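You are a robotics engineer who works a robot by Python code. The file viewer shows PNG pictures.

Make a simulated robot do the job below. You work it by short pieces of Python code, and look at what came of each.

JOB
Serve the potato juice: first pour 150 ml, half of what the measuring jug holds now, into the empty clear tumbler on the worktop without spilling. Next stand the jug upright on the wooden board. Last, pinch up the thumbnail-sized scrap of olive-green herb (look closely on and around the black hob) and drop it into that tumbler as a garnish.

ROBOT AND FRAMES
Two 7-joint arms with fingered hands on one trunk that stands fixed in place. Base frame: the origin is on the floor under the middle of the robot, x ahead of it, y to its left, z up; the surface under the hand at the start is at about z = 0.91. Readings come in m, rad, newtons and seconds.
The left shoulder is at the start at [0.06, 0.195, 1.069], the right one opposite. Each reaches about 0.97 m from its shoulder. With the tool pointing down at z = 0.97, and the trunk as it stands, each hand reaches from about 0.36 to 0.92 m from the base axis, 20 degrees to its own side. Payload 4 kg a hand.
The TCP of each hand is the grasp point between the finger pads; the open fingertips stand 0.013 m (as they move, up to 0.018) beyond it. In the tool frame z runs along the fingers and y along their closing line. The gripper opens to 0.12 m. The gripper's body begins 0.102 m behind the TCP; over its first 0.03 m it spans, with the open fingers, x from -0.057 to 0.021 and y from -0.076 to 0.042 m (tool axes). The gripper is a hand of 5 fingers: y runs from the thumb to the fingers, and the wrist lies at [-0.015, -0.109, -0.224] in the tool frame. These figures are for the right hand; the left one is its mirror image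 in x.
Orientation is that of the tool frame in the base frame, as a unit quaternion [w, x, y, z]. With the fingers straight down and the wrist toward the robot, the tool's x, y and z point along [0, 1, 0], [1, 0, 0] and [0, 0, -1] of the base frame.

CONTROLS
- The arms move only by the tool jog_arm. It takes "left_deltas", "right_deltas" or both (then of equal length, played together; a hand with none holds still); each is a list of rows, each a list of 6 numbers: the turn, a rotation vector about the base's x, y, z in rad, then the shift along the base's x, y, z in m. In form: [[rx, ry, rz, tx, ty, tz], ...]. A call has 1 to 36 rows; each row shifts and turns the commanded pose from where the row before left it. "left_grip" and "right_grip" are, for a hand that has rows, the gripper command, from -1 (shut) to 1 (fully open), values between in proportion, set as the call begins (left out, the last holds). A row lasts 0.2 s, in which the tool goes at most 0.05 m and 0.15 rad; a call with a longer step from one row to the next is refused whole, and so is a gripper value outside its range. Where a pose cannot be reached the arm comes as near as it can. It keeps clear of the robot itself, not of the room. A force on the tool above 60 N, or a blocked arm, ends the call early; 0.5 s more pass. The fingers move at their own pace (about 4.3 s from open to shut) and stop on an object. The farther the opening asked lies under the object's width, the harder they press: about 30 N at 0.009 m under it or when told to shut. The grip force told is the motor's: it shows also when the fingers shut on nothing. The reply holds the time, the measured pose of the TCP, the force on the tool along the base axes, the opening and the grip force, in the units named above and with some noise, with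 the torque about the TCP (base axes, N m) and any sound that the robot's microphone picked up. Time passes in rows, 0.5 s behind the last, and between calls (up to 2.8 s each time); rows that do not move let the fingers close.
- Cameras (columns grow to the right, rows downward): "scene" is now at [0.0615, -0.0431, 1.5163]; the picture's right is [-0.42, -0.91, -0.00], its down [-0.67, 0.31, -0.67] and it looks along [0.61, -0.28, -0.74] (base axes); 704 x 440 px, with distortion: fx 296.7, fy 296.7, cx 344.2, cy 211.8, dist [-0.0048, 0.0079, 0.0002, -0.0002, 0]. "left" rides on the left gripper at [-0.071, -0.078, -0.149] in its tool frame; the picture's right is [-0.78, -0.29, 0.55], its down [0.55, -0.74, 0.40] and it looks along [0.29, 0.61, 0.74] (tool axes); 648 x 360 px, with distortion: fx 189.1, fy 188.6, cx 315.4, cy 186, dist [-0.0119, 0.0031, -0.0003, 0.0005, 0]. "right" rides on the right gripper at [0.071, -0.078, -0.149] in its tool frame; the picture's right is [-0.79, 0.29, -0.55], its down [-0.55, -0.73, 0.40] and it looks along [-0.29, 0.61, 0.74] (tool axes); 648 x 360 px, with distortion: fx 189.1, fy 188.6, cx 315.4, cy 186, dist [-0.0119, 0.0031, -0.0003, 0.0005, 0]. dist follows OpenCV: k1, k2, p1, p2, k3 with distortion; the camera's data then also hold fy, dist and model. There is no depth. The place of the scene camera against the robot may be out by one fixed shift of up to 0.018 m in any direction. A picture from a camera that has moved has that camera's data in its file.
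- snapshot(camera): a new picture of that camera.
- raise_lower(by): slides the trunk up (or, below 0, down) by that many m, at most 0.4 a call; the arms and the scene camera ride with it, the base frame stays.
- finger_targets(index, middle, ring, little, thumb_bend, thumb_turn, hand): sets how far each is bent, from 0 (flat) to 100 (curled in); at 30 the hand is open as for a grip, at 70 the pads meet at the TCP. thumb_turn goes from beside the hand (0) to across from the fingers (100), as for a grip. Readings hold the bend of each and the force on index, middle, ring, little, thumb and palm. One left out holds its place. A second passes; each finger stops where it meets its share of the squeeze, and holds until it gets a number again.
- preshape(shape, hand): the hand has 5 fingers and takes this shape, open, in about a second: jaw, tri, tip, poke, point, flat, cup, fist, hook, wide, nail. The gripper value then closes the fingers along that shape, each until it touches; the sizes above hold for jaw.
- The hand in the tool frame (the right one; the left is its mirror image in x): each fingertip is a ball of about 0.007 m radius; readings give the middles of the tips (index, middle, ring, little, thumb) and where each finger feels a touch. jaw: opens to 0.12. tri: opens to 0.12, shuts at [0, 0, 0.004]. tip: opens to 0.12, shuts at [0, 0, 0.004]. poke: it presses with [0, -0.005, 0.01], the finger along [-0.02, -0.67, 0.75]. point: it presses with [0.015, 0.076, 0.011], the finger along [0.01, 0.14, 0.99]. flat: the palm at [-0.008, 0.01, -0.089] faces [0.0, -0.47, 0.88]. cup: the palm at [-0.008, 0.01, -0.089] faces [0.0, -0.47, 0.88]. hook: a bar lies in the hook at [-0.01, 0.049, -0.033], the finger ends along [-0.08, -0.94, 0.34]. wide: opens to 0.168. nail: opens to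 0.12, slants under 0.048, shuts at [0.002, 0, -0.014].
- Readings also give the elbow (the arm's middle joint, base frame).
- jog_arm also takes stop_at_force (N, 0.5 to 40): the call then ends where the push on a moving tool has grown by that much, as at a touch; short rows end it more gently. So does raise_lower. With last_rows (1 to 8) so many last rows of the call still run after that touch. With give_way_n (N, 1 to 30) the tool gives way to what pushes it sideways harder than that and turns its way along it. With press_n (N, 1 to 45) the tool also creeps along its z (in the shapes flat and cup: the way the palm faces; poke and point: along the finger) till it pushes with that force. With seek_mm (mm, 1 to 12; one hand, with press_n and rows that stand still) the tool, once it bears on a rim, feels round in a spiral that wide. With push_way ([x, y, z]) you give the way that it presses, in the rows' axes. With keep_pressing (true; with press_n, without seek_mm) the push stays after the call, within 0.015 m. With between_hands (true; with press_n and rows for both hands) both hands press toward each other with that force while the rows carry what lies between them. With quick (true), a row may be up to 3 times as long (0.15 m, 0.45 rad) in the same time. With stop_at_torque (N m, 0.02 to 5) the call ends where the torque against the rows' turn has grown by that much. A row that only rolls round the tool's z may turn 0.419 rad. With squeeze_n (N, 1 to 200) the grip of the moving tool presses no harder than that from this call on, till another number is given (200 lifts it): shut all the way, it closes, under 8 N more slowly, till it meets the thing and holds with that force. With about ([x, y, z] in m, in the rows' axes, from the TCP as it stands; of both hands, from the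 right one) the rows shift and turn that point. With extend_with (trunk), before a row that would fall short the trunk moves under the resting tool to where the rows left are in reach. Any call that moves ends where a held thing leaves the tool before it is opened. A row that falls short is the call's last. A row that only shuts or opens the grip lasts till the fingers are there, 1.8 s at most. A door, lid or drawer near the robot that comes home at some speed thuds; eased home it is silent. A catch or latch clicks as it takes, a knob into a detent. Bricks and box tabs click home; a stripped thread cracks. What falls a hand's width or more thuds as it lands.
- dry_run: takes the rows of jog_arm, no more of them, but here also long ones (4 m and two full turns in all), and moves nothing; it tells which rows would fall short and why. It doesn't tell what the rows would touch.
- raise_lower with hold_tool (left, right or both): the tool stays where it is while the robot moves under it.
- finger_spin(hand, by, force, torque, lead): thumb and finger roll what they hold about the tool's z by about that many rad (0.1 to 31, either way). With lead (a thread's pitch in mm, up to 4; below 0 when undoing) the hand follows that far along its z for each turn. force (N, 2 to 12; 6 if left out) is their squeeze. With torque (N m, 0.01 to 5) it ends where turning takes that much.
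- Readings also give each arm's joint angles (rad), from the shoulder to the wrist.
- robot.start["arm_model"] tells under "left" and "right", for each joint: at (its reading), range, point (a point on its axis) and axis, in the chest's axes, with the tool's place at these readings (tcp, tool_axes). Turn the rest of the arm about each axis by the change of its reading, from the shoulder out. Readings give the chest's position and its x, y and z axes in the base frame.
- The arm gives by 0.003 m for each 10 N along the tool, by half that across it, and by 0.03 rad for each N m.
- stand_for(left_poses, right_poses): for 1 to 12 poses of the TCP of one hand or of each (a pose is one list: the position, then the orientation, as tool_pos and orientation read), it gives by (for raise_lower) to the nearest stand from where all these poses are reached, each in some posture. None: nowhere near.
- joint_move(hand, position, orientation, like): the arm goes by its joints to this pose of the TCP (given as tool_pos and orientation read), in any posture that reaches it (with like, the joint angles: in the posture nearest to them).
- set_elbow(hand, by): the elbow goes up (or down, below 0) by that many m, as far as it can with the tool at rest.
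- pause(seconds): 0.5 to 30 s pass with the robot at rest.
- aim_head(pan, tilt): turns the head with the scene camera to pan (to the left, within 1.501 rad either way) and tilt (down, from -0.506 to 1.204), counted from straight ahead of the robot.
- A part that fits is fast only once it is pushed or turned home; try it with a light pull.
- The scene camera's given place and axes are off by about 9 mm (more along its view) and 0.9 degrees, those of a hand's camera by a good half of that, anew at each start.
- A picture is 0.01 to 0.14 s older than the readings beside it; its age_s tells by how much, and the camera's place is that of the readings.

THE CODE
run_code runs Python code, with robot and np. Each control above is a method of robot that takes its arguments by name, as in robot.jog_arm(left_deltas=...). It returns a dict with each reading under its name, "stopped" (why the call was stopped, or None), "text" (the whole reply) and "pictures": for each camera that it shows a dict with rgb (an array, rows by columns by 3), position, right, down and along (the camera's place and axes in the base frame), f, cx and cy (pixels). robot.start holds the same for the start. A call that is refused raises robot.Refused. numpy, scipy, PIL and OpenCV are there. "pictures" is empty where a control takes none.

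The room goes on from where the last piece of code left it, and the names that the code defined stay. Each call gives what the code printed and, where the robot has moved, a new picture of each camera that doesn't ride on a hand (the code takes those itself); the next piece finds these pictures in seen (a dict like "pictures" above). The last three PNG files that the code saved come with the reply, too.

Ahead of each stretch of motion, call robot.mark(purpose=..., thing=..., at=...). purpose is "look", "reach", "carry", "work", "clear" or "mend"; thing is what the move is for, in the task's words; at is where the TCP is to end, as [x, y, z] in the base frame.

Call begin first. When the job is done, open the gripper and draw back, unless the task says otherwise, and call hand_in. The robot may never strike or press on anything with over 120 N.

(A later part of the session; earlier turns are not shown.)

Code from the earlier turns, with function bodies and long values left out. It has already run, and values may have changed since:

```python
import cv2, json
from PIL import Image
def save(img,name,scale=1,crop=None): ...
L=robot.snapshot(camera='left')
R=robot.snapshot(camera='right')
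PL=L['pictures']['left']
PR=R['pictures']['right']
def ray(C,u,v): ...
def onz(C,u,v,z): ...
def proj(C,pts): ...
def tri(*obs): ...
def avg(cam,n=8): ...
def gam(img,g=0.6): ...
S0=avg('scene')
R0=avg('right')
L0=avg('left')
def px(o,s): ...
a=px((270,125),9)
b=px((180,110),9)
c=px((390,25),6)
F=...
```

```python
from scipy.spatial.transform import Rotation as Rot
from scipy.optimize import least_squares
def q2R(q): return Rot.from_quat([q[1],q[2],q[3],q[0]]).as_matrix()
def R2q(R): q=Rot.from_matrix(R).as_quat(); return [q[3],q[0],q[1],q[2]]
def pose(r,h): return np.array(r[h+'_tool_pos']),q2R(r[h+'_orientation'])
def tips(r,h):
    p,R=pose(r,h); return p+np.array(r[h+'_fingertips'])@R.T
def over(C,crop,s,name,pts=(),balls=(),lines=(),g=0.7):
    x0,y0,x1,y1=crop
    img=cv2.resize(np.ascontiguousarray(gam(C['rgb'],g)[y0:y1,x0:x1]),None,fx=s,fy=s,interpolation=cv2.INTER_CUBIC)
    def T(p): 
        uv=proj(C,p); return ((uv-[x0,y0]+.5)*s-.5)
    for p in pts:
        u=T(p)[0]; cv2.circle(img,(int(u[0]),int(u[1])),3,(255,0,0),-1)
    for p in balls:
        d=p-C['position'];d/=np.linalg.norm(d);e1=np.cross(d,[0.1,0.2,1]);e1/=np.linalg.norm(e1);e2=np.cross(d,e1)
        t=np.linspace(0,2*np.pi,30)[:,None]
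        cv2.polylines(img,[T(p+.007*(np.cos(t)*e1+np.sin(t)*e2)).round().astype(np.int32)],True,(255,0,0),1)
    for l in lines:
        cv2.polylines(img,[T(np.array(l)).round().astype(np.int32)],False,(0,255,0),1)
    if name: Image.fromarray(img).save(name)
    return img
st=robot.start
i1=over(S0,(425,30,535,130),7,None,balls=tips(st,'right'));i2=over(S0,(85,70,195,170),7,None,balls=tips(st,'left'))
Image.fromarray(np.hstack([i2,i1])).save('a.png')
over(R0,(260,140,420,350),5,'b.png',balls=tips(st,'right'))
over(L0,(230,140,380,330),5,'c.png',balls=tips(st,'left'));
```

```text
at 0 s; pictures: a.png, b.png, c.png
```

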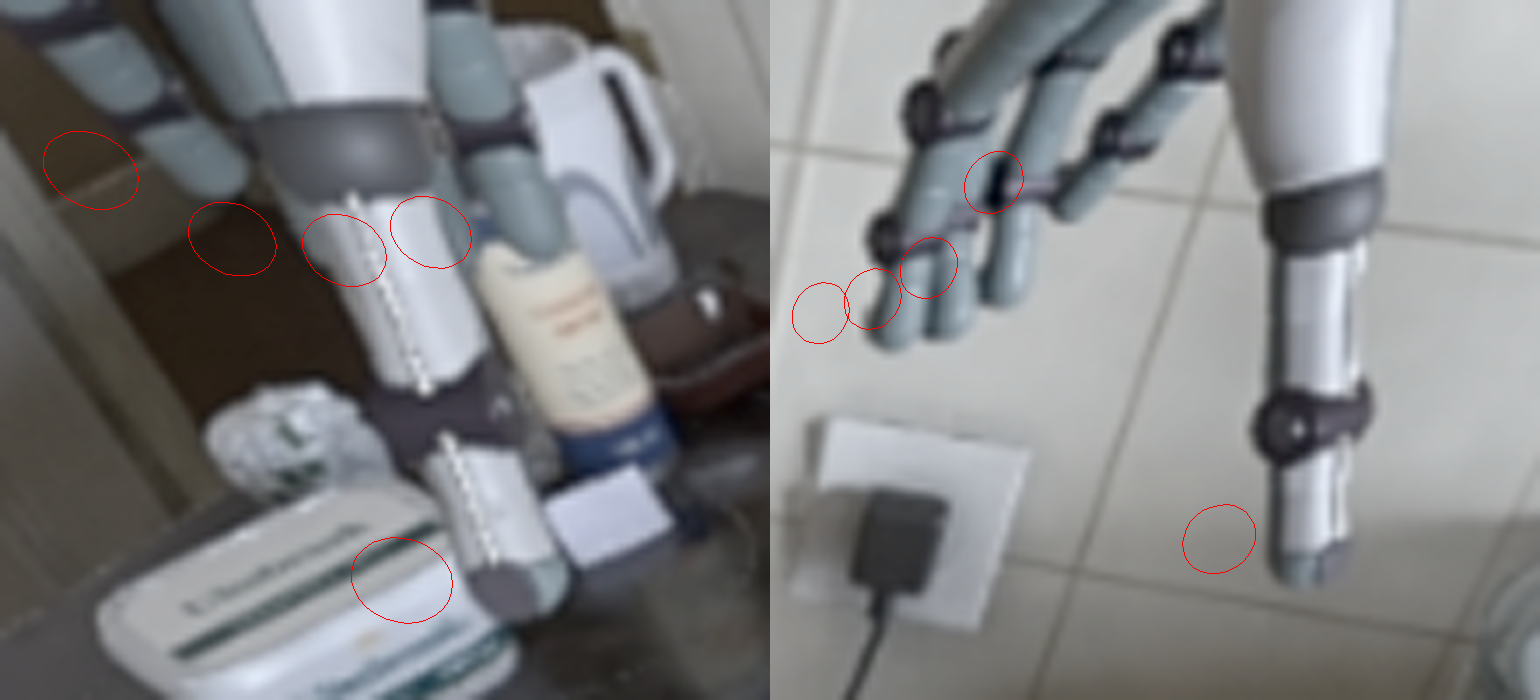

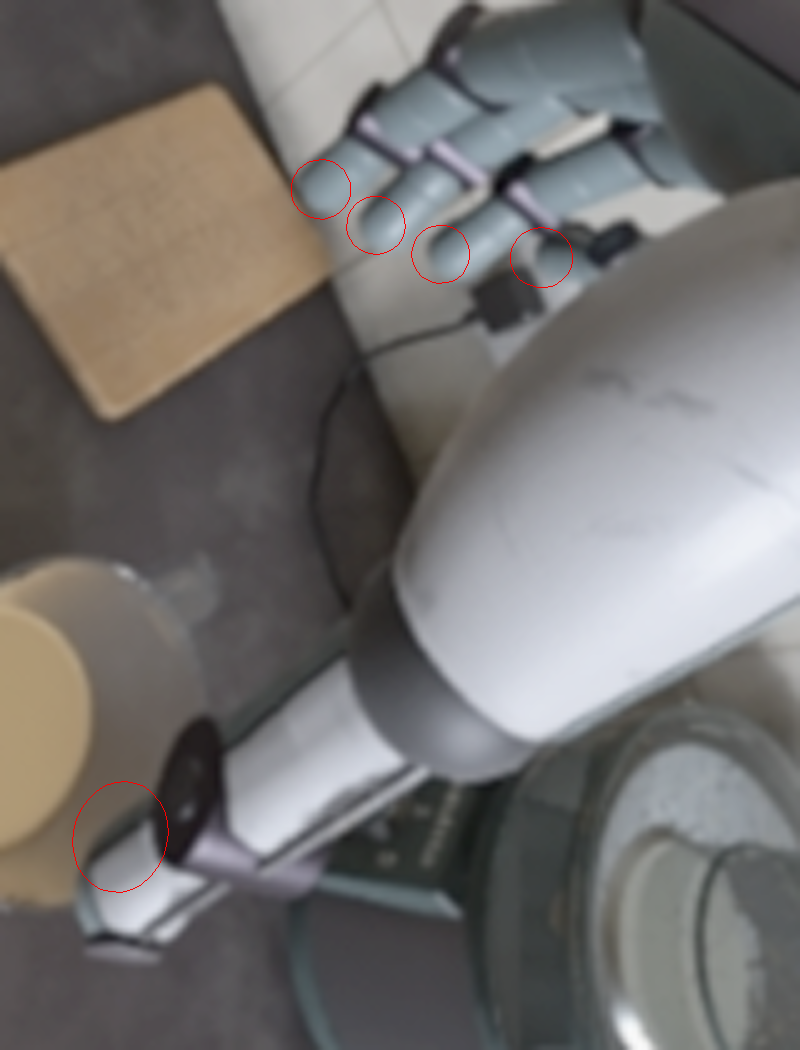

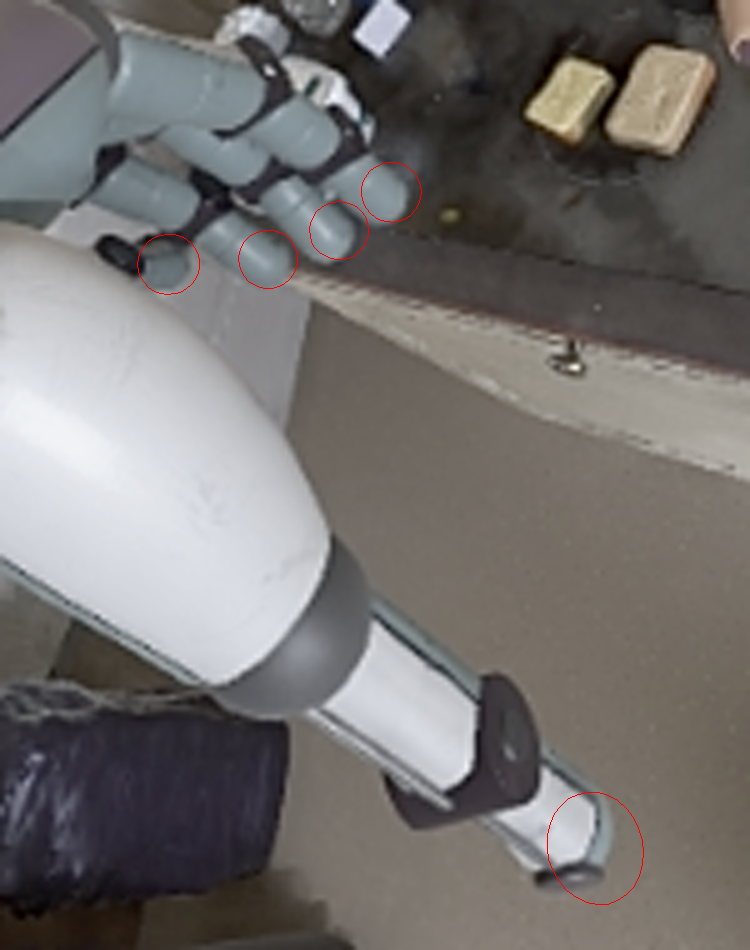

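```python
a2=px((130,150),12);b2=px((100,10),12);c2=px((290,135),12)
F2={k:F[k] for k in ['w1','w2','r','k1','k2','k3','k4']}
F2.update({'herb':(a2(508,455),b2(388,287),c2(360,577)),'crumb':(a2(629,654),b2(195,711),c2(713,796)),'panh':(a2(1463,123),b2(982,748),c2(1088,184)),
 'br1':(a2(858,250),b2(845,470),c2(538,335)) })
del F2['br1']
aL=px((85,70),7); aR=lambda u,v:px((425,30),7)(u-770,v); bb=px((260,140),5); cc=px((230,140),5)
tR=tips(st,'right');tL=tips(st,'left')
known=[('s',tR[0],aR(897,322)),('s',tR[1],aR(949,311)),('s',tR[2],aR(1007,279)),('s',tR[3],aR(1076,196)),('s',tR[4],aR(1308,552)),
 ('s',tL[0],aL(527,226)),('s',tL[3],aL(207,165)),('s',tL[4],aL(520,574)),
 ('r',tR[0],bb(325,187)),('r',tR[1],bb(384,224)),('r',tR[2],bb(453,256)),('r',tR[3],bb(562,266)),('r',tR[4],bb(128,888)),
 ('l',tL[0],cc(384,197)),('l',tL[1],cc(329,235)),('l',tL[2],cc(264,259)),('l',tL[3],cc(165,264)),('l',tL[4],cc(567,826))]
def corr(C,x):
    D=dict(C);M=np.stack([C['right'],C['down'],C['along']],1)
    U,_,Vt=np.linalg.svd(M);M=U@Vt
    D['position']=np.array(C['position'])+M@x[:3]
    M=M@Rot.from_rotvec(x[3:6]).as_matrix()
    D['right'],D['down'],D['along']=M.T
    return D
keys=list(F2)
def res(x):
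    Cs={'s':corr(S0,x[:6]),'r':corr(R0,x[6:12]),'l':corr(L0,x[12:18])}
    r=[x[:3]/.012,x[3:6]/.012,x[6:9]/.004,x[9:12]/.007,x[12:15]/.004,x[15:18]/.007]
    for i,k in enumerate(keys):
        p=x[18+3*i:21+3*i]
        for cn,uv in zip('srl',F2[k]): r.append((proj(Cs[cn],p)[0]-uv)/.3)
    zs=[x[18+3*keys.index(k)+2] for k in ('w1','w2','r','crumb')]
    r.append((np.array(zs)-np.mean(zs))/.001); r.append([(np.mean(zs)-.911)/.004])
    zk=[x[18+3*keys.index(k)+2] for k in ('k1','k2','k3','k4')]
    r.append((np.array(zk)-np.mean(zk))/.0005); r.append([(np.mean(zk)-np.mean(zs)-.004)/.003])
    for cn,p,uv in known: r.append((proj(Cs[cn],p)[0]-uv)/1.2)
    return np.concatenate(r)
x0=np.concatenate([np.zeros(18)]+[tri((R0,*F2[k][1]),(L0,*F2[k][2]))[0] for k in keys])
sol=least_squares(res,x0,x_scale=.01);X=sol.x
print(sol.cost,X[:6],X[6:12],X[12:18])
for i,k in enumerate(keys):print(k,X[18+3*i:21+3*i])
print(res(X)[18:].round(1))
CX={'scene':X[:6],'right':X[6:12],'left':X[12:18]}
S=corr(S0,CX['scene']);Rc=corr(R0,CX['right']);Lc=corr(L0,CX['left'])
for k in ['bFL','bFR','bBL','bBR']:
    s,r,l=F[k];print(k,tri((S,*s),(Rc,*r),(Lc,*l)))
def fitcirc(obs,x0):
    def f(x): return np.array([np.linalg.norm(onz(C,u,v,x[2])[:2]-x[:2])-x[3] for C,(u,v) in obs])
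    s=least_squares(f,x0);return s.x,np.abs(s.fun).max()
trim=[(Lc,c(*p)) for p in [(461,730),(490,768),(580,789),(680,772),(740,725),(750,675),(700,615),(620,602),(520,632),(472,680)]]+[(Rc,b(*p)) for p in [(207,400),(240,470),(320,515),(430,522),(505,450),(505,390),(450,320),(350,287),(260,298),(215,345)]]+[(S,a(*p)) for p in [(462,490),(490,540),(590,567),(690,535),(722,480),(690,415),(590,388),(510,410)]]
print('tumbler rim',fitcirc(trim,[.6,-.28,1.0,.04]))
ja=px((415,150),9);jb=px((215,235),9)
jrim=[(S,ja(*p)) for p in [(225,320),(245,255),(300,218),(400,202),(560,240),(640,285),(700,355),(716,410),(690,475),(245,395),(300,455)]]+[(Rc,jb(*p)) for p in [(530,148),(630,178),(700,240),(750,320),(775,410),(500,778),(440,180),(350,235),(290,300)]]
print('jug rim',fitcirc(jrim,[.4,-.5,1.05,.06]))
jl=[(S,ja(*p)) for p in [(168,595),(200,520),(310,483),(430,510),(515,585),(541,660),(510,730),(400,757),(280,730),(195,665)]]+[(Rc,jb(*p)) for p in [(400,232),(490,262),(555,345),(570,430),(545,540),(470,635),(350,683),(265,665),(172,480),(200,360)]]
print('liquid',fitcirc(jl,[.4,-.5,.95,.05]))
```

```text
1224.0404429445919 [-0.017  -0.0009  0.0035  0.0023 -0.0016 -0.0221] [ 0.0038 -0.0033  0.0089 -0.0138 -0.0199  0.0365] [ 0.0075  0.0009 -0.0121  0.0123 -0.0233  0.0293]
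w1 [ 0.7271 -0.1484  0.9135]
w2 [ 0.7092 -0.1204  0.9139]
r [ 0.713  -0.1399  0.9139]
k1 [ 0.8146 -0.2059  0.918 ]
k2 [ 0.8576 -0.2498  0.918 ]
k3 [ 0.8994 -0.2938  0.918 ]
k4 [ 0.9419 -0.3371  0.9181]
herb [0.8549 0.1671 0.9257]
crumb [0.7483 0.1252 0.9096]
panh [ 0.7341 -0.0652  1.0351]
[ -4.9  -0.2   1.    2.6   1.9  -0.8  -6.4  -0.2   1.    3.6   2.4  -1.5  -5.9   0.2   1.1   3.3   2.1  -1.5  -2.9  -0.9   0.5   1.1   1.7   0.1
  -1.4   0.2   0.7  -0.1   1.    0.1   0.2   1.    0.7  -1.7   0.6   0.2   1.5   2.3   0.8  -2.2  -0.5  -0.1  -8.1 -10.5  -1.    7.4   6.5   4.7
  27.3  15.5  -0.1 -17.2 -20.   -0.9  -3.1  -5.3  -1.9   5.6  -0.1   0.    0.8   1.2   1.2  -3.1   0.4  -0.1  -0.   -0.1   0.1   0.4   2.2   1.1
   2.2   0.8   2.1   1.    2.    0.9   2.1   1.7  -0.2  -2.2  -1.9  -3.2  -1.8  -2.   -0.4   0.1  -0.4  -0.2  -0.4  -0.9  -1.   -2.6  -0.1  -0.6
  -0.    1.1   1.2   1.1   1.    1.9   1.9   2.3   1.2  -3.4]
bFL (array([ 0.6505, -0.341 ,  0.9293]), [np.float64(0.004942495816130668), np.float64(0.0026457320008005845), np.float64(0.004689010021386965)])
bFR (array([ 0.5663, -0.4756,  0.9349]), [np.float64(0.007469554131185056), np.float64(0.004230656734249926), np.float64(0.007474623830521711)])
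bBL (array([ 0.836 , -0.4459,  0.9307]), [np.float64(0.00482241257126329), np.float64(0.003634240795284799), np.float64(0.002281762475504328)])
bBR (array([ 0.7471, -0.5781,  0.937 ]), [np.float64(0.008020987894528818), np.float64(0.00462286030787943), np.float64(0.0074369166590240714)])
tumbler rim (array([ 0.608 , -0.2468,  1.0066,  0.0381]), np.float64(0.0053115484228620224))
jug rim (array([ 0.3912, -0.4714,  1.0708,  0.057 ]), np.float64(0.0034835015648181852))
liquid (array([ 0.3909, -0.4698,  0.9769,  0.0488]), np.float64(0.0013496500741425471))
at 0 s; pictures: none, as the robot has not moved
```

```python
F2['crumb']=(None,b2(195,711),c2(713,796))
F2['crumb2']=(a2(629,654),b2(197,467),None)
keys=list(F2)
def res(x):
    Cs={'s':corr(S0,x[:6]),'r':corr(R0,x[6:12]),'l':corr(L0,x[12:18])}
    r=[x[:3]/.012,x[3:6]/.012,x[6:9]/.004,x[9:12]/.007,x[12:15]/.004,x[15:18]/.007]
    for i,k in enumerate(keys):
        p=x[18+3*i:21+3*i]
        for cn,uv in zip('srl',F2[k]):
            if uv is not None: r.append((proj(Cs[cn],p)[0]-uv)/.3)
    zs=[x[18+3*keys.index(k)+2] for k in ('w1','w2','r','crumb','crumb2')]
    r.append((np.array(zs)-np.mean(zs))/.0015); r.append([(np.mean(zs)-.911)/.004])
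    zk=[x[18+3*keys.index(k)+2] for k in ('k1','k2','k3','k4')]
    r.append((np.array(zk)-np.mean(zk))/.0005); r.append([(np.mean(zk)-np.mean(zs)-.004)/.003])
    for cn,p,uv in known: r.append((proj(Cs[cn],p)[0]-uv)/1.5)
    return np.concatenate(r)
x0=np.concatenate([np.zeros(18)]+[onz(R0,*F2[k][1],.91 if k!='panh' else 1.03) for k in keys])
sol=least_squares(res,x0,x_scale=.01,loss='soft_l1',f_scale=2);X=sol.x
print(sol.cost,X[:6],X[6:12],X[12:18])
for i,k in enumerate(keys):print(k,X[18+3*i:21+3*i])
print(res(X)[18:].round(1))
CX={'scene':X[:6],'right':X[6:12],'left':X[12:18]}
S=corr(S0,CX['scene']);Rc=corr(R0,CX['right']);Lc=corr(L0,CX['left'])
for k in ['bFL','bFR','bBL','bBR']:
    s,r,l=F[k];print(k,tri((S,*s),(Rc,*r),(Lc,*l)))
def rebind(obs): return [({tuple(S0['rgb'][100,100:104].ravel()):S,tuple(R0['rgb'][100,100:104].ravel()):Rc,tuple(L0['rgb'][100,100:104].ravel()):Lc}[tuple(C['rgb'][100,100:104].ravel())],uv) for C,uv in obs]
trim,jrim,jl=map(rebind,(trim,jrim,jl))
T_=fitcirc(trim,[.6,-.28,1.0,.04]);J_=fitcirc(jrim,[.4,-.5,1.05,.06]);Lq=fitcirc(jl,[.4,-.5,.95,.05])
print(T_,J_,Lq,sep='\n')
def circ(x,y,z,r): t=np.linspace(0,2*np.pi,60);return np.stack([x+r*np.cos(t),y+r*np.sin(t),z+0*t],1)
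i1=over(S,(415,150,515,255),8,None,lines=[circ(*J_[0]),circ(*Lq[0]),circ(*Lq[0][:2],.91,.047)])
i2=over(Rc,(215,235,325,340),8,None,lines=[circ(*J_[0]),circ(*Lq[0]),circ(*Lq[0][:2],.91,.047)])
Image.fromarray(np.hstack([i1,i2])).save('a.png')
```

```text
11.495193992375672 [-0.0133 -0.0001 -0.0012  0.0013 -0.0082 -0.0117] [-0.0012 -0.0012  0.0087 -0.0009 -0.0004  0.012 ] [ 0.0027 -0.0012 -0.005  -0.0031 -0.0018 -0.0016]
w1 [ 0.7284 -0.1508  0.9121]
w2 [ 0.71   -0.123   0.9124]
r [ 0.714  -0.1425  0.9126]
k1 [ 0.818  -0.2071  0.9159]
k2 [ 0.8623 -0.2507  0.9159]
k3 [ 0.9056 -0.2945  0.9159]
k4 [ 0.9497 -0.3376  0.916 ]
herb [0.8549 0.1682 0.9194]
crumb [0.7216 0.099  0.9118]
panh [ 0.7337 -0.0655  1.0329]
crumb2 [0.7798 0.1485 0.9118]
[ 0.2 -0.1  0.  -0.  -0.1  0.2 -0.3  0.4 -0.2  0.3  0.  -0.7 -0.3  0.3 -0.   0.3 -0.1 -0.4 -0.7 -0.8  0.1  0.5  0.3  0.5 -0.5 -0.3  0.3  0.3  0.2
  0.3 -0.  -0.2  0.1 -0.4  0.3  0.3  0.3  0.5  0.  -0.1 -0.3 -0.2  0.2  0.1 -0.1  0.  -0.4 -0.1  0.3 -0.5  0.4  0.5  0.4 -0.3 -0.4  0.5 -0.6 -0.3
  0.4  0.4  0.1 -0.6 -0.   0.2  0.3 -0.2 -0.2  0.3 -0.   0.  -0.1  0.1 -0.1  0.4  0.2  0.3 -0.1  0.2  0.1 -0.  -0.1 -0.1  0.2  0.5  0.  -0.3 -0.2
 -0.4 -0.2  0.3  0.5  0.1  0.5 -0.1  0.1 -0.6 -0.9 -0.1 -0.6 -0.2 -0.3  0.3 -0.4 -0.3  0.1 -0.   0.1  0.6  0.4]
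bFL (array([ 0.6588, -0.3469,  0.9233]), [np.float64(0.0013801924531693546), np.float64(0.002510058103242115), np.float64(0.0012070361173160814)])
bFR (array([ 0.5776, -0.4876,  0.9258]), [np.float64(0.0007829968287467346), np.float64(0.003168394317932631), np.float64(0.002584245548879164)])
bBL (array([ 0.8505, -0.4519,  0.9243]), [np.float64(0.0013268849244190883), np.float64(0.0004600474252069452), np.float64(0.0012503601821723471)])
bBR (array([ 0.7682, -0.5937,  0.9252]), [np.float64(0.00016003943501602375), np.float64(0.00019829100561734807), np.float64(8.214968715123945e-05)])
(array([ 0.6132, -0.2508,  1.0018,  0.0385]), np.float64(0.002106610691782876))
(array([ 0.3981, -0.484 ,  1.0546,  0.0592]), np.float64(0.002805569457759116))
(array([ 0.3995, -0.4846,  0.9542,  0.0511]), np.float64(0.0016210472459730688))
at 0 s; pictures: a.png
```

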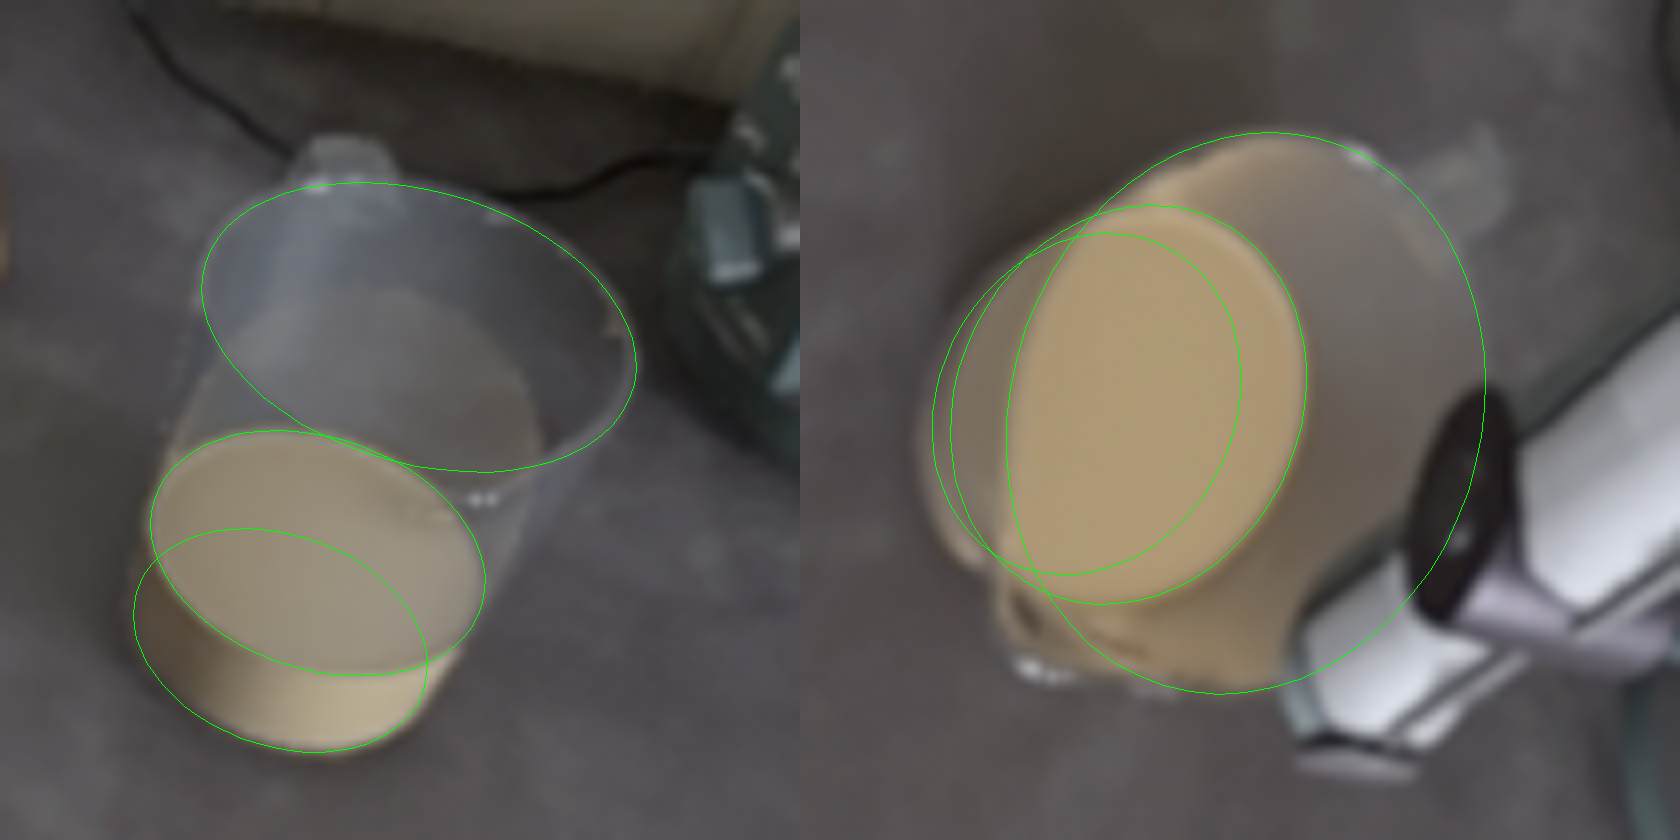

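```python
J=np.array([.399,-.4843])
for n,p in [('spout',tri((S,*ja(490,585)),(Rc,*jb(235,735)))[0]),('spoutS',onz(S,*ja(490,585),1.055)),('spoutR',onz(Rc,*jb(235,735),1.055)),('hS',onz(S,*ja(390,155),1.045)),('hR',onz(Rc,*jb(790,185),1.045)),('hS2',onz(S,*ja(390,205),1.05)),('hR2',onz(Rc,*jb(705,235),1.05)),('h',tri((S,*ja(390,155)),(Rc,*jb(790,185)))[0])]:
    d=p[:2]-J;print(n,p,np.linalg.norm(d),np.degrees(np.arctan2(d[1],d[0])))
def top(C,z,xr=(0.0,1.1),yr=(-1.0,.45),res=.001):
    xs=np.arange(xr[1],xr[0],-res);ys=np.arange(yr[1],yr[0],-res)
    Xg,Yg=np.meshgrid(xs,ys,indexing='ij');pts=np.stack([Xg,Yg,0*Xg+z],-1).reshape(-1,3)
    d=pts-C['position'];zc=d@C['along'];xn=d@C['right']/zc;yn=d@C['down']/zc
    k1,k2,p1,p2,k3=C['dist'];r2=xn*xn+yn*yn;f=1+k1*r2+k2*r2*r2
    u=C['f']*(xn*f+2*p1*xn*yn+p2*(r2+2*xn*xn))+C['cx'];v=C['fy']*(yn*f+p1*(r2+2*yn*yn)+2*p2*xn*yn)+C['cy']
    u[zc<=0.01]=-10
    return cv2.remap(gam(C['rgb'],.7),u.reshape(Xg.shape).astype(np.float32),v.reshape(Xg.shape).astype(np.float32),cv2.INTER_CUBIC)
m=top(S,.911)
for x in np.arange(0,1.11,.1): cv2.line(m,(0,int((1.1-x)*1000)),(1450,int((1.1-x)*1000)),(0,120,0),1);cv2.putText(m,'%.1f'%x,(0,int((1.1-x)*1000)),0,.6,(255,255,0),1)
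for y in np.arange(-1,.45,.1): cv2.line(m,(int((.45-y)*1000),0),(int((.45-y)*1000),1100),(0,120,0),1);cv2.putText(m,'%.1f'%y,(int((.45-y)*1000),15),0,.6,(255,255,0),1)
Image.fromarray(m).save('a.png')
```

```text
spout [ 0.3382 -0.4521  1.0439] 0.06877937857605575 152.1064344306541
spoutS [ 0.3347 -0.4379  1.055 ] 0.07927577976681591 144.19347749514765
spoutR [ 0.3348 -0.4528  1.055 ] 0.07151630120854313 153.862694787454
hS [ 0.479 -0.528  1.045] 0.09114124737500909 -28.680628410385076
hR [ 0.4757 -0.5279  1.045 ] 0.08823416244339007 -29.59259334890131
hS2 [ 0.4576 -0.5092  1.05  ] 0.06366404681464471 -23.005589586803943
hR2 [ 0.454  -0.5087  1.05  ] 0.060176093542101364 -23.955469355582164
h [ 0.4755 -0.5257  1.048 ] 0.08696891490983893 -28.40055955604162
at 0 s; pictures: a.png
```

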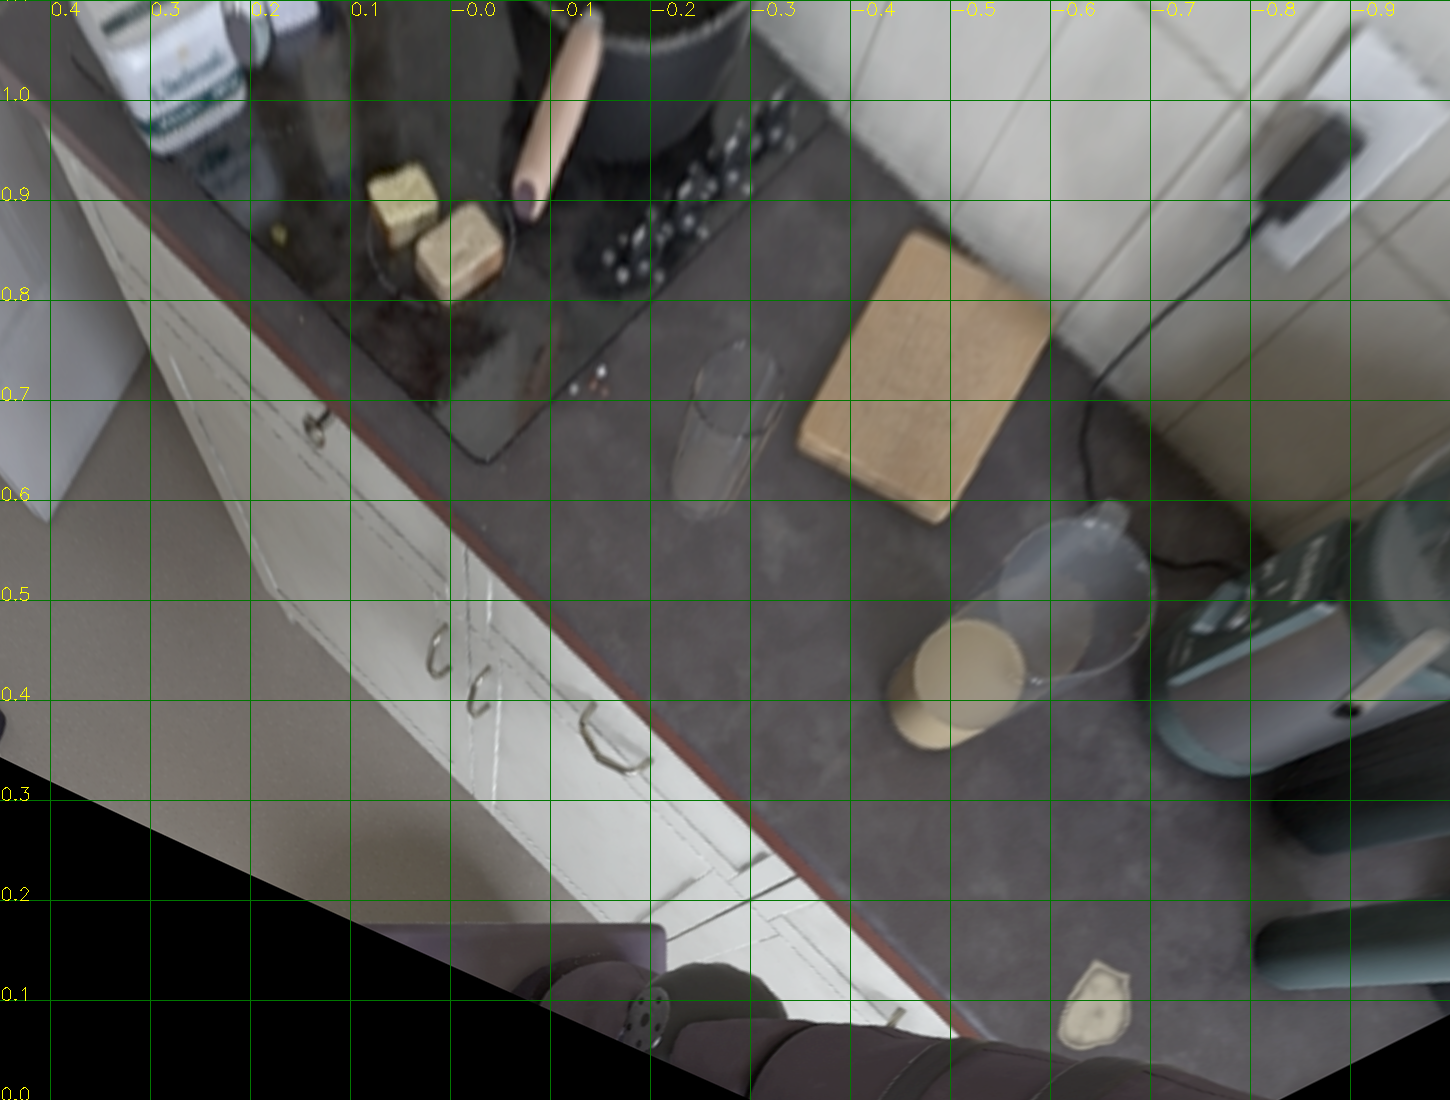

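```python
pR,RR=pose(st,'right')
for n,s_,r_ in [('idxDIP',aR(905,240),bb(385,135)),('idxPIP',aR(945,115),bb(465,68)),('thIP',aR(1315,420),bb(235,838)),('thMCP',aR(1325,215),bb(430,690)),('litDIP',aR(1130,138),bb(615,255))]:
    p,e=tri((S,*s_),(Rc,*r_));print(n,RR.T@(p-pR),np.round(e,4))
# juicer
print('tube top',tri((S,1527/2.5,177/2.5),(Rc,972/2,685/2)))
print('tube base',tri((S,1437/2.5,312/2.5),(Rc,828/2,675/2)))
for z in (1.0,1.05,1.1): print('spout tip',onz(S,1411/2.5,468/2.5,z))
AM=robot.start['arm_model']
def fk(h,q,chest=np.array(st['chest position'])):
    m=AM[h];Rm=np.eye(3);t=np.zeros(3);pts=[]
    for i in range(7):
        ax=np.array(m['axis'][i]);ax/=np.linalg.norm(ax);p=np.array(m['point'][i])
        pts.append(Rm@p+t+chest)
        Ri=Rot.from_rotvec(ax*(q[i]-m['at'][i])).as_matrix()
        t=t+Rm@(p-Ri@p);Rm=Rm@Ri
    return Rm@np.array(m['tcp'])+t+chest,Rm@np.array(m['tool_axes']).T,np.array(pts)
def ik(h,p,Rt,q0,**k):
    rg=np.array(AM[h]['range'])
    def f(q):
        a_,b_,_=fk(h,q,**k);return np.concatenate([(a_-p)*10,Rot.from_matrix(b_@Rt.T).as_rotvec()*3,(q-q0)*.02])
    s=least_squares(f,np.clip(q0,rg[:,0]+.02,rg[:,1]-.02),bounds=(rg[:,0],rg[:,1]));return s.x,np.linalg.norm(s.fun[:6])
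def Rz(d): return Rot.from_euler('z',d,degrees=True).as_matrix()
RD=np.array([[0,1,0],[1,0,0],[0,0,-1.]])
def hd(d): return np.array([np.cos(np.radians(d)),np.sin(np.radians(d)),0])
TB=np.array([.613,-.251,1.002])
q=np.array(st['right_joint angles'])
Rg=Rz(60)@RD;pg=np.array([*J,1.02])+.008*Rg[:,0]
q,e=ik('right',pg,Rg,q);print('grasp',q,e,fk('right',q)[2][[3,5]])
lip_t=Rg.T@(np.array([*J,1.052])+.071*hd(152)-pg);print(lip_t)
for hs in (152,130,110):
  qq=q.copy()
  for tl in (0,30,50,70):
    Rp=Rot.from_rotvec(hd(hs+90)*np.radians(tl)).as_matrix()@Rz(hs-152)@Rg
    pp=TB+[0,0,.03+(.1 if tl<40 else 0)]-.02*hd(hs)-Rp@lip_t
    qq,e=ik('right',pp,Rp,qq);print(hs,tl,pp,qq.round(2),round(e,3),fk('right',qq)[2][[3,5]].round(3).tolist())
```

```text
idxDIP [ 0.005   0.0728 -0.0131] [0. 0.]
idxPIP [ 0.0095  0.0646 -0.045 ] [0. 0.]
thIP [ 0.0017 -0.0587 -0.0238] [0.0013 0.0013]
thMCP [ 0.0044 -0.044  -0.0595] [0.0008 0.0008]
litDIP [-0.0422  0.0583 -0.0355] [0.0016 0.0016]
tube top (array([ 0.4173, -0.799 ,  1.2561]), [np.float64(0.0002651005650366851), np.float64(0.000265100565036673)])
tube base (array([ 0.3997, -0.7618,  1.15  ]), [np.float64(0.002096364228830821), np.float64(0.0020963642288309506)])
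spout tip [ 0.3416 -0.7711  1.    ]
spout tip [ 0.315  -0.6995  1.05  ]
spout tip [ 0.2884 -0.6279  1.1   ]
grasp [ 0.6555  0.078  -0.0088  1.6786  0.3789  1.2943 -1.8552] 0.00043404559118569814 [[ 0.1122 -0.3521  1.3824]
 [ 0.3507 -0.5818  1.2437]]
[ 0.063  -0.0025 -0.032 ]
152 0 [ 0.6864 -0.2897  1.1   ] [ 0.1   0.62  0.09  0.9   0.18  1.32 -1.16] 0.001 [[0.295, -0.306, 1.311], [0.645, -0.391, 1.324]]
152 30 [ 0.6931 -0.2933  1.1358] [ 0.01  0.28  0.06  1.46  0.06  0.69 -1.35] 0.0 [[0.195, -0.307, 1.377], [0.552, -0.342, 1.335]]
152 50 [ 0.6882 -0.2907  1.0597] [ 0.17  0.22  0.21  1.92  0.06  0.02 -1.6 ] 0.0 [[0.173, -0.321, 1.381], [0.492, -0.31, 1.212]]
152 70 [ 0.6764 -0.2844  1.0803] [ 0.18  0.17  0.23  2.17 -0.03 -0.46 -1.7 ] 0.0 [[0.157, -0.32, 1.386], [0.443, -0.284, 1.167]]
130 0 [ 0.6666 -0.3144  1.1   ] [ 0.05  0.43 -0.01  1.22  0.13  1.01 -0.86] 0.0 [[0.24, -0.31, 1.352], [0.59, -0.393, 1.324]]
130 30 [ 0.6714 -0.3202  1.1358] [-0.24  0.19 -0.17  1.71 -0.45  0.47 -0.59] 0.001 [[0.163, -0.295, 1.393], [0.522, -0.312, 1.335]]
130 50 [ 0.6679 -0.3159  1.0597] [-1.05  0.53 -1.16  2.03 -0.09 -0.18 -0.85] 0.001 [[0.186, -0.156, 1.398], [0.479, -0.26, 1.212]]
130 70 [ 0.6592 -0.3057  1.0803] [-1.2   0.82 -1.3   2.16  0.15 -0.55 -0.98] 0.0 [[0.191, -0.056, 1.368], [0.443, -0.218, 1.167]]
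110 0 [ 0.6417 -0.3289  1.1   ] [-0.05  0.27 -0.1   1.5  -0.06  0.76 -0.44] 0.001 [[0.192, -0.306, 1.379], [0.543, -0.377, 1.324]]
110 30 [ 0.6442 -0.336   1.1358] [-0.26  0.14 -0.18  1.88 -1.08  0.54  0.25] 0.001 [[0.145, -0.298, 1.397], [0.507, -0.277, 1.335]]
110 50 [ 0.6423 -0.3308  1.0597] [-0.13  0.22 -0.15  2.17 -2.15  0.65  1.1 ] 0.001 [[0.173, -0.302, 1.387], [0.484, -0.214, 1.212]]
110 70 [ 0.6378 -0.3182  1.0803] [-0.19  0.29 -0.16  2.25 -2.37  1.01  1.14] 0.0 [[0.197, -0.288, 1.383], [0.465, -0.162, 1.167]]
at 0 s; pictures: none, as the robot has not moved
```

```python
def Rside(th,ph):
    z=hd(th)*np.cos(np.radians(ph))+np.array([0,0,-np.sin(np.radians(ph))]);y=hd(th-90);return np.stack([np.cross(y,z),y,z],1)
def seg(a_,b_,r,n=5): return [(np.array(a_)+(np.array(b_)-a_)*t,r) for t in np.linspace(0,1,n)]
HAND=[]
for x,dz in ((.008,0),(-.011,0),(-.028,-.005),(-.045,-.015)):
    HAND+=seg([x,.072,.003+dz],[x,.076,-.015+dz],.009)+seg([x,.076,-.015+dz],[x,.067,-.046+dz],.011)+seg([x,.067,-.046+dz],[x,.033,-.082],.013)+seg([x,.028,-.088],[x,-.03,-.13],.017)
HAND+=seg([0,-.05,.003],[.003,-.038,-.058],.01)+seg([.003,-.038,-.058],[.003,-.025,-.11],.016)+seg([-.015,-.045,-.14],[-.015,-.109,-.224],.048)+[(np.array([.071,-.078,-.149]),.03)]
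HP=np.array([h[0] for h in HAND]);HR=np.array([h[1] for h in HAND])
def dcyl(p,c,r,ztop):
    dr=np.linalg.norm(p[:,:2]-c[:2],axis=1)-r;dz=p[:,2]-ztop
    return np.where((dr>0)&(dz>0),np.hypot(dr,dz),np.maximum(dr,dz))
PANH=np.array([.7337,-.0655,1.033])
jugpts=np.vstack([circ(*J,z,.05+.01*(z-.91)/.145) for z in np.linspace(.91,1.055,15)]+[[np.array([*J,z])+.09*hd(-28) for z in np.linspace(.95,1.05,6)]])
for th,ph in ((-68,15),(-68,8),(-73,12),(-60,10)):
    Rg=Rside(th,ph);pg=np.array([*J,.975])-Rg@[0,.01,-.01]
    q=np.array(st['right_joint angles'])
    rv=Rot.from_matrix(Rg@RD.T).as_rotvec()
    for t in np.linspace(0,1,15): q,e=ik('right',pR+(pg-.1*Rg[:,2]-pR)*t,Rot.from_rotvec(rv*t).as_matrix()@RD,q)
    print(th,ph,'pre',q.round(2),round(e,3),np.linalg.norm(rv))
    q,e=ik('right',pg,Rg,q);print(' grasp',pg,q.round(2),round(e,3),fk('right',q)[2][[3,5]].round(3).tolist(),'floor',((HP@Rg.T+pg)[:,2]-HR).min()-.91)
    lip_t=Rg.T@(np.array([*J,1.052])+.071*hd(152)-pg);jt=(jugpts-pg)@Rg
    for hs in (-100,-85):
      qq=q.copy()
      for tl in (0,50,60,72):
        Rp=Rot.from_rotvec(hd(hs+90)*np.radians(tl)).as_matrix()@Rz(hs-152)@Rg
        pp=TB+[0,0,.022+(.1 if tl<40 else 0)]-.012*hd(hs)-Rp@lip_t
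        qq,e=ik('right',pp,Rp,qq);W=HP@Rp.T+pp;JW=jt@Rp.T+pp
        print('  ',hs,tl,pp,qq.round(2),round(e,3),'hand-tumb %.3f floor %.3f jug-tumb %.3f pan %.3f'%((dcyl(W,TB,.04,1.002)-HR).min(),(W[:,2]-HR).min()-.91,dcyl(JW,TB,.04,1.002).min(),np.linalg.norm(np.vstack([JW,W])-PANH,axis=1).min()-.015))
```

```text
-68 15 pre [ 1.93 -1.24  1.67  2.27  2.54 -0.91  0.41] 0.0 2.8376663442112826
 grasp [ 0.4119 -0.4895  0.9724] [ 2.24 -1.3   1.65  2.14  2.5  -0.73  0.42] 0.0 [[0.301, 0.003, 1.239], [0.43, -0.245, 1.016]] floor 0.013050975907196949
   -100 0 [ 0.6284 -0.1554  1.0444] [ 2.25 -0.5   2.34  2.38  0.13 -0.91  1.36] 0.001 hand-tumb -0.004 floor 0.085 jug-tumb -0.008 pan 0.077
   -100 50 [ 0.6337 -0.1252  1.0378] [ 2.25 -1.02  2.34  2.32  0.21 -1.41  2.56] 0.001 hand-tumb 0.005 floor 0.023 jug-tumb 0.013 pan 0.040
   -100 60 [ 0.633  -0.1293  1.0577] [ 2.25 -0.99  2.36  2.32  0.23 -1.44  2.69] 0.0 hand-tumb 0.008 floor 0.036 jug-tumb 0.019 pan 0.032
   -100 72 [ 0.6314 -0.1386  1.0801] [ 2.25 -0.95  2.38  2.31  0.26 -1.47  2.85] 0.0 hand-tumb 0.013 floor 0.042 jug-tumb 0.026 pan 0.038
   -85 0 [ 0.6031 -0.1547  1.0444] [ 2.25 -0.54  2.12  2.46 -0.42 -1.07  1.66] 0.001 hand-tumb -0.004 floor 0.085 jug-tumb -0.008 pan 0.095
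   -85 50 [ 0.6004 -0.1241  1.0378] [ 2.25 -1.21  2.13  2.4  -0.08 -1.71  2.83] 0.001 hand-tumb 0.005 floor 0.023 jug-tumb 0.013 pan 0.075
   -85 60 [ 0.6008 -0.1283  1.0577] [ 2.25 -1.15  2.16  2.41 -0.07 -1.72  2.95] 0.0 hand-tumb 0.008 floor 0.036 jug-tumb 0.019 pan 0.072
   -85 72 [ 0.6016 -0.1377  1.0801] [ 2.25 -0.98  2.23  2.44 -0.07 -1.66  3.  ] 0.101 hand-tumb 0.013 floor 0.042 jug-tumb 0.026 pan 0.072
-68 8 pre [ 2.04 -1.19  1.86  2.24  2.37 -1.03  0.73] 0.0 2.852577054837865
 grasp [ 0.412  -0.4897  0.9736] [ 2.25 -1.41  1.68  2.13  2.49 -0.74  0.55] 0.0 [[0.309, 0.018, 1.204], [0.429, -0.242, 0.99]] floor 0.011716283108549441
   -100 0 [ 0.6286 -0.1552  1.0456] [ 2.25 -0.64  2.3   2.4   0.09 -1.11  1.58] 0.001 hand-tumb -0.008 floor 0.084 jug-tumb -0.008 pan 0.077
   -100 50 [ 0.6337 -0.126   1.0387] [ 2.25 -1.08  2.38  2.27  0.35 -1.46  2.62] 0.0 hand-tumb 0.010 floor 0.014 jug-tumb 0.013 pan 0.040
   -100 60 [ 0.633  -0.1302  1.0584] [ 2.25 -1.03  2.41  2.27  0.38 -1.47  2.73] 0.0 hand-tumb 0.015 floor 0.021 jug-tumb 0.019 pan 0.032
   -100 72 [ 0.6313 -0.1397  1.0806] [ 2.25 -0.97  2.44  2.26  0.41 -1.47  2.87] 0.0 hand-tumb 0.020 floor 0.031 jug-tumb 0.026 pan 0.038
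   -85 0 [ 0.6033 -0.1545  1.0456] [ 2.25 -0.78  2.05  2.46 -0.38 -1.35  1.88] 0.001 hand-tumb -0.008 floor 0.084 jug-tumb -0.008 pan 0.095
   -85 50 [ 0.6007 -0.1249  1.0387] [ 2.25 -1.24  2.2   2.37  0.08 -1.73  2.89] 0.001 hand-tumb 0.010 floor 0.014 jug-tumb 0.013 pan 0.075
   -85 60 [ 0.601  -0.1292  1.0584] [ 2.25 -1.15  2.24  2.38  0.08 -1.71  2.98] 0.0 hand-tumb 0.015 floor 0.021 jug-tumb 0.019 pan 0.072
   -85 72 [ 0.6019 -0.1387  1.0806] [ 2.25 -0.95  2.33  2.42  0.08 -1.64  3.  ] 0.126 hand-tumb 0.020 floor 0.031 jug-tumb 0.026 pan 0.072
-73 12 pre [ 2.05 -1.16  1.8   2.17  2.47 -1.09  0.56] 0.0 2.9113454217540435
 grasp [ 0.4114 -0.4907  0.9729] [ 2.25 -1.44  1.6   2.1   2.71 -0.77  0.3 ] 0.001 [[0.31, 0.022, 1.197], [0.45, -0.247, 1.005]] floor 0.012399181348614174
   -100 0 [ 0.6297 -0.1555  1.0449] [ 2.25 -0.54  2.39  2.37  0.29 -0.98  1.34] 0.001 hand-tumb -0.006 floor 0.084 jug-tumb -0.008 pan 0.077
   -100 50 [ 0.6349 -0.1257  1.0383] [ 2.25 -0.93  2.42  2.31  0.31 -1.32  2.48] 0.0 hand-tumb 0.008 floor 0.021 jug-tumb 0.013 pan 0.040
   -100 60 [ 0.6342 -0.1299  1.0581] [ 2.25 -0.9   2.43  2.31  0.32 -1.34  2.61] 0.0 hand-tumb 0.013 floor 0.036 jug-tumb 0.019 pan 0.032
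   -100 72 [ 0.6326 -0.1392  1.0804] [ 2.25 -0.85  2.45  2.31  0.33 -1.36  2.77] 0.0 hand-tumb 0.018 floor 0.056 jug-tumb 0.026 pan 0.038
   -85 0 [ 0.6044 -0.1544  1.0449] [ 2.08 -1.28  1.4   2.33  2.59  1.41 -0.52] 0.001 hand-tumb -0.006 floor 0.084 jug-tumb -0.008 pan 0.095
   -85 50 [ 0.6018 -0.1243  1.0383] [ 2.25 -1.07  1.8   2.36  2.8   1.57 -0.11] 0.0 hand-tumb 0.008 floor 0.021 jug-tumb 0.013 pan 0.075
   -85 60 [ 0.6021 -0.1285  1.0581] [ 2.25 -1.    1.83  2.37  2.79  1.56  0.  ] 0.0 hand-tumb 0.013 floor 0.036 jug-tumb 0.019 pan 0.072
   -85 72 [ 0.603  -0.138   1.0804] [ 2.25 -0.92  1.85  2.37  2.78  1.56  0.15] 0.0 hand-tumb 0.018 floor 0.056 jug-tumb 0.026 pan 0.072
-60 10 pre [ 2.04 -1.03  1.94  2.35  2.12 -1.01  0.92] 0.0 2.7424138687880992
 grasp [ 0.4126 -0.4878  0.9733] [ 2.25 -1.24  1.78  2.19  2.14 -0.72  0.82] 0.0 [[0.301, -0.008, 1.25], [0.395, -0.24, 0.997]] floor 0.012030947469784392
   -100 0 [ 0.6266 -0.1553  1.0453] [ 2.25 -0.67  2.17  2.41 -0.19 -1.15  1.71] 0.001 hand-tumb -0.005 floor 0.084 jug-tumb -0.008 pan 0.077
   -100 50 [ 0.6318 -0.1256  1.0382] [ 2.25 -1.27  2.27  2.24  0.3  -1.61  2.78] 0.001 hand-tumb 0.001 floor -0.005 jug-tumb 0.013 pan 0.040
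   -100 60 [ 0.6311 -0.1298  1.0579] [ 2.25 -1.22  2.3   2.22  0.35 -1.62  2.88] 0.0 hand-tumb 0.007 floor -0.002 jug-tumb 0.019 pan 0.032
   -100 72 [ 0.6294 -0.1391  1.0802] [ 2.25 -1.16  2.34  2.21  0.4  -1.62  3.  ] 0.0 hand-tumb 0.012 floor 0.005 jug-tumb 0.026 pan 0.038
   -85 0 [ 0.6013 -0.155   1.0453] [ 2.25 -1.07  1.84  2.41 -0.52 -1.59  2.14] 0.001 hand-tumb -0.005 floor 0.084 jug-tumb -0.008 pan 0.095
   -85 50 [ 0.5987 -0.125   1.0382] [ 2.25 -1.41  2.12  2.31  0.13 -1.86  3.  ] 0.114 hand-tumb 0.001 floor -0.005 jug-tumb 0.013 pan 0.075
   -85 60 [ 0.5991 -0.1292  1.0579] [ 2.25 -1.24  2.21  2.35  0.1  -1.82  3.  ] 0.189 hand-tumb 0.007 floor -0.002 jug-tumb 0.019 pan 0.072
   -85 72 [ 0.5999 -0.1387  1.0802] [ 2.25 -1.04  2.31  2.39  0.1  -1.76  3.  ] 0.321 hand-tumb 0.012 floor 0.005 jug-tumb 0.026 pan 0.072
at 0 s; pictures: none, as the robot has not moved
```

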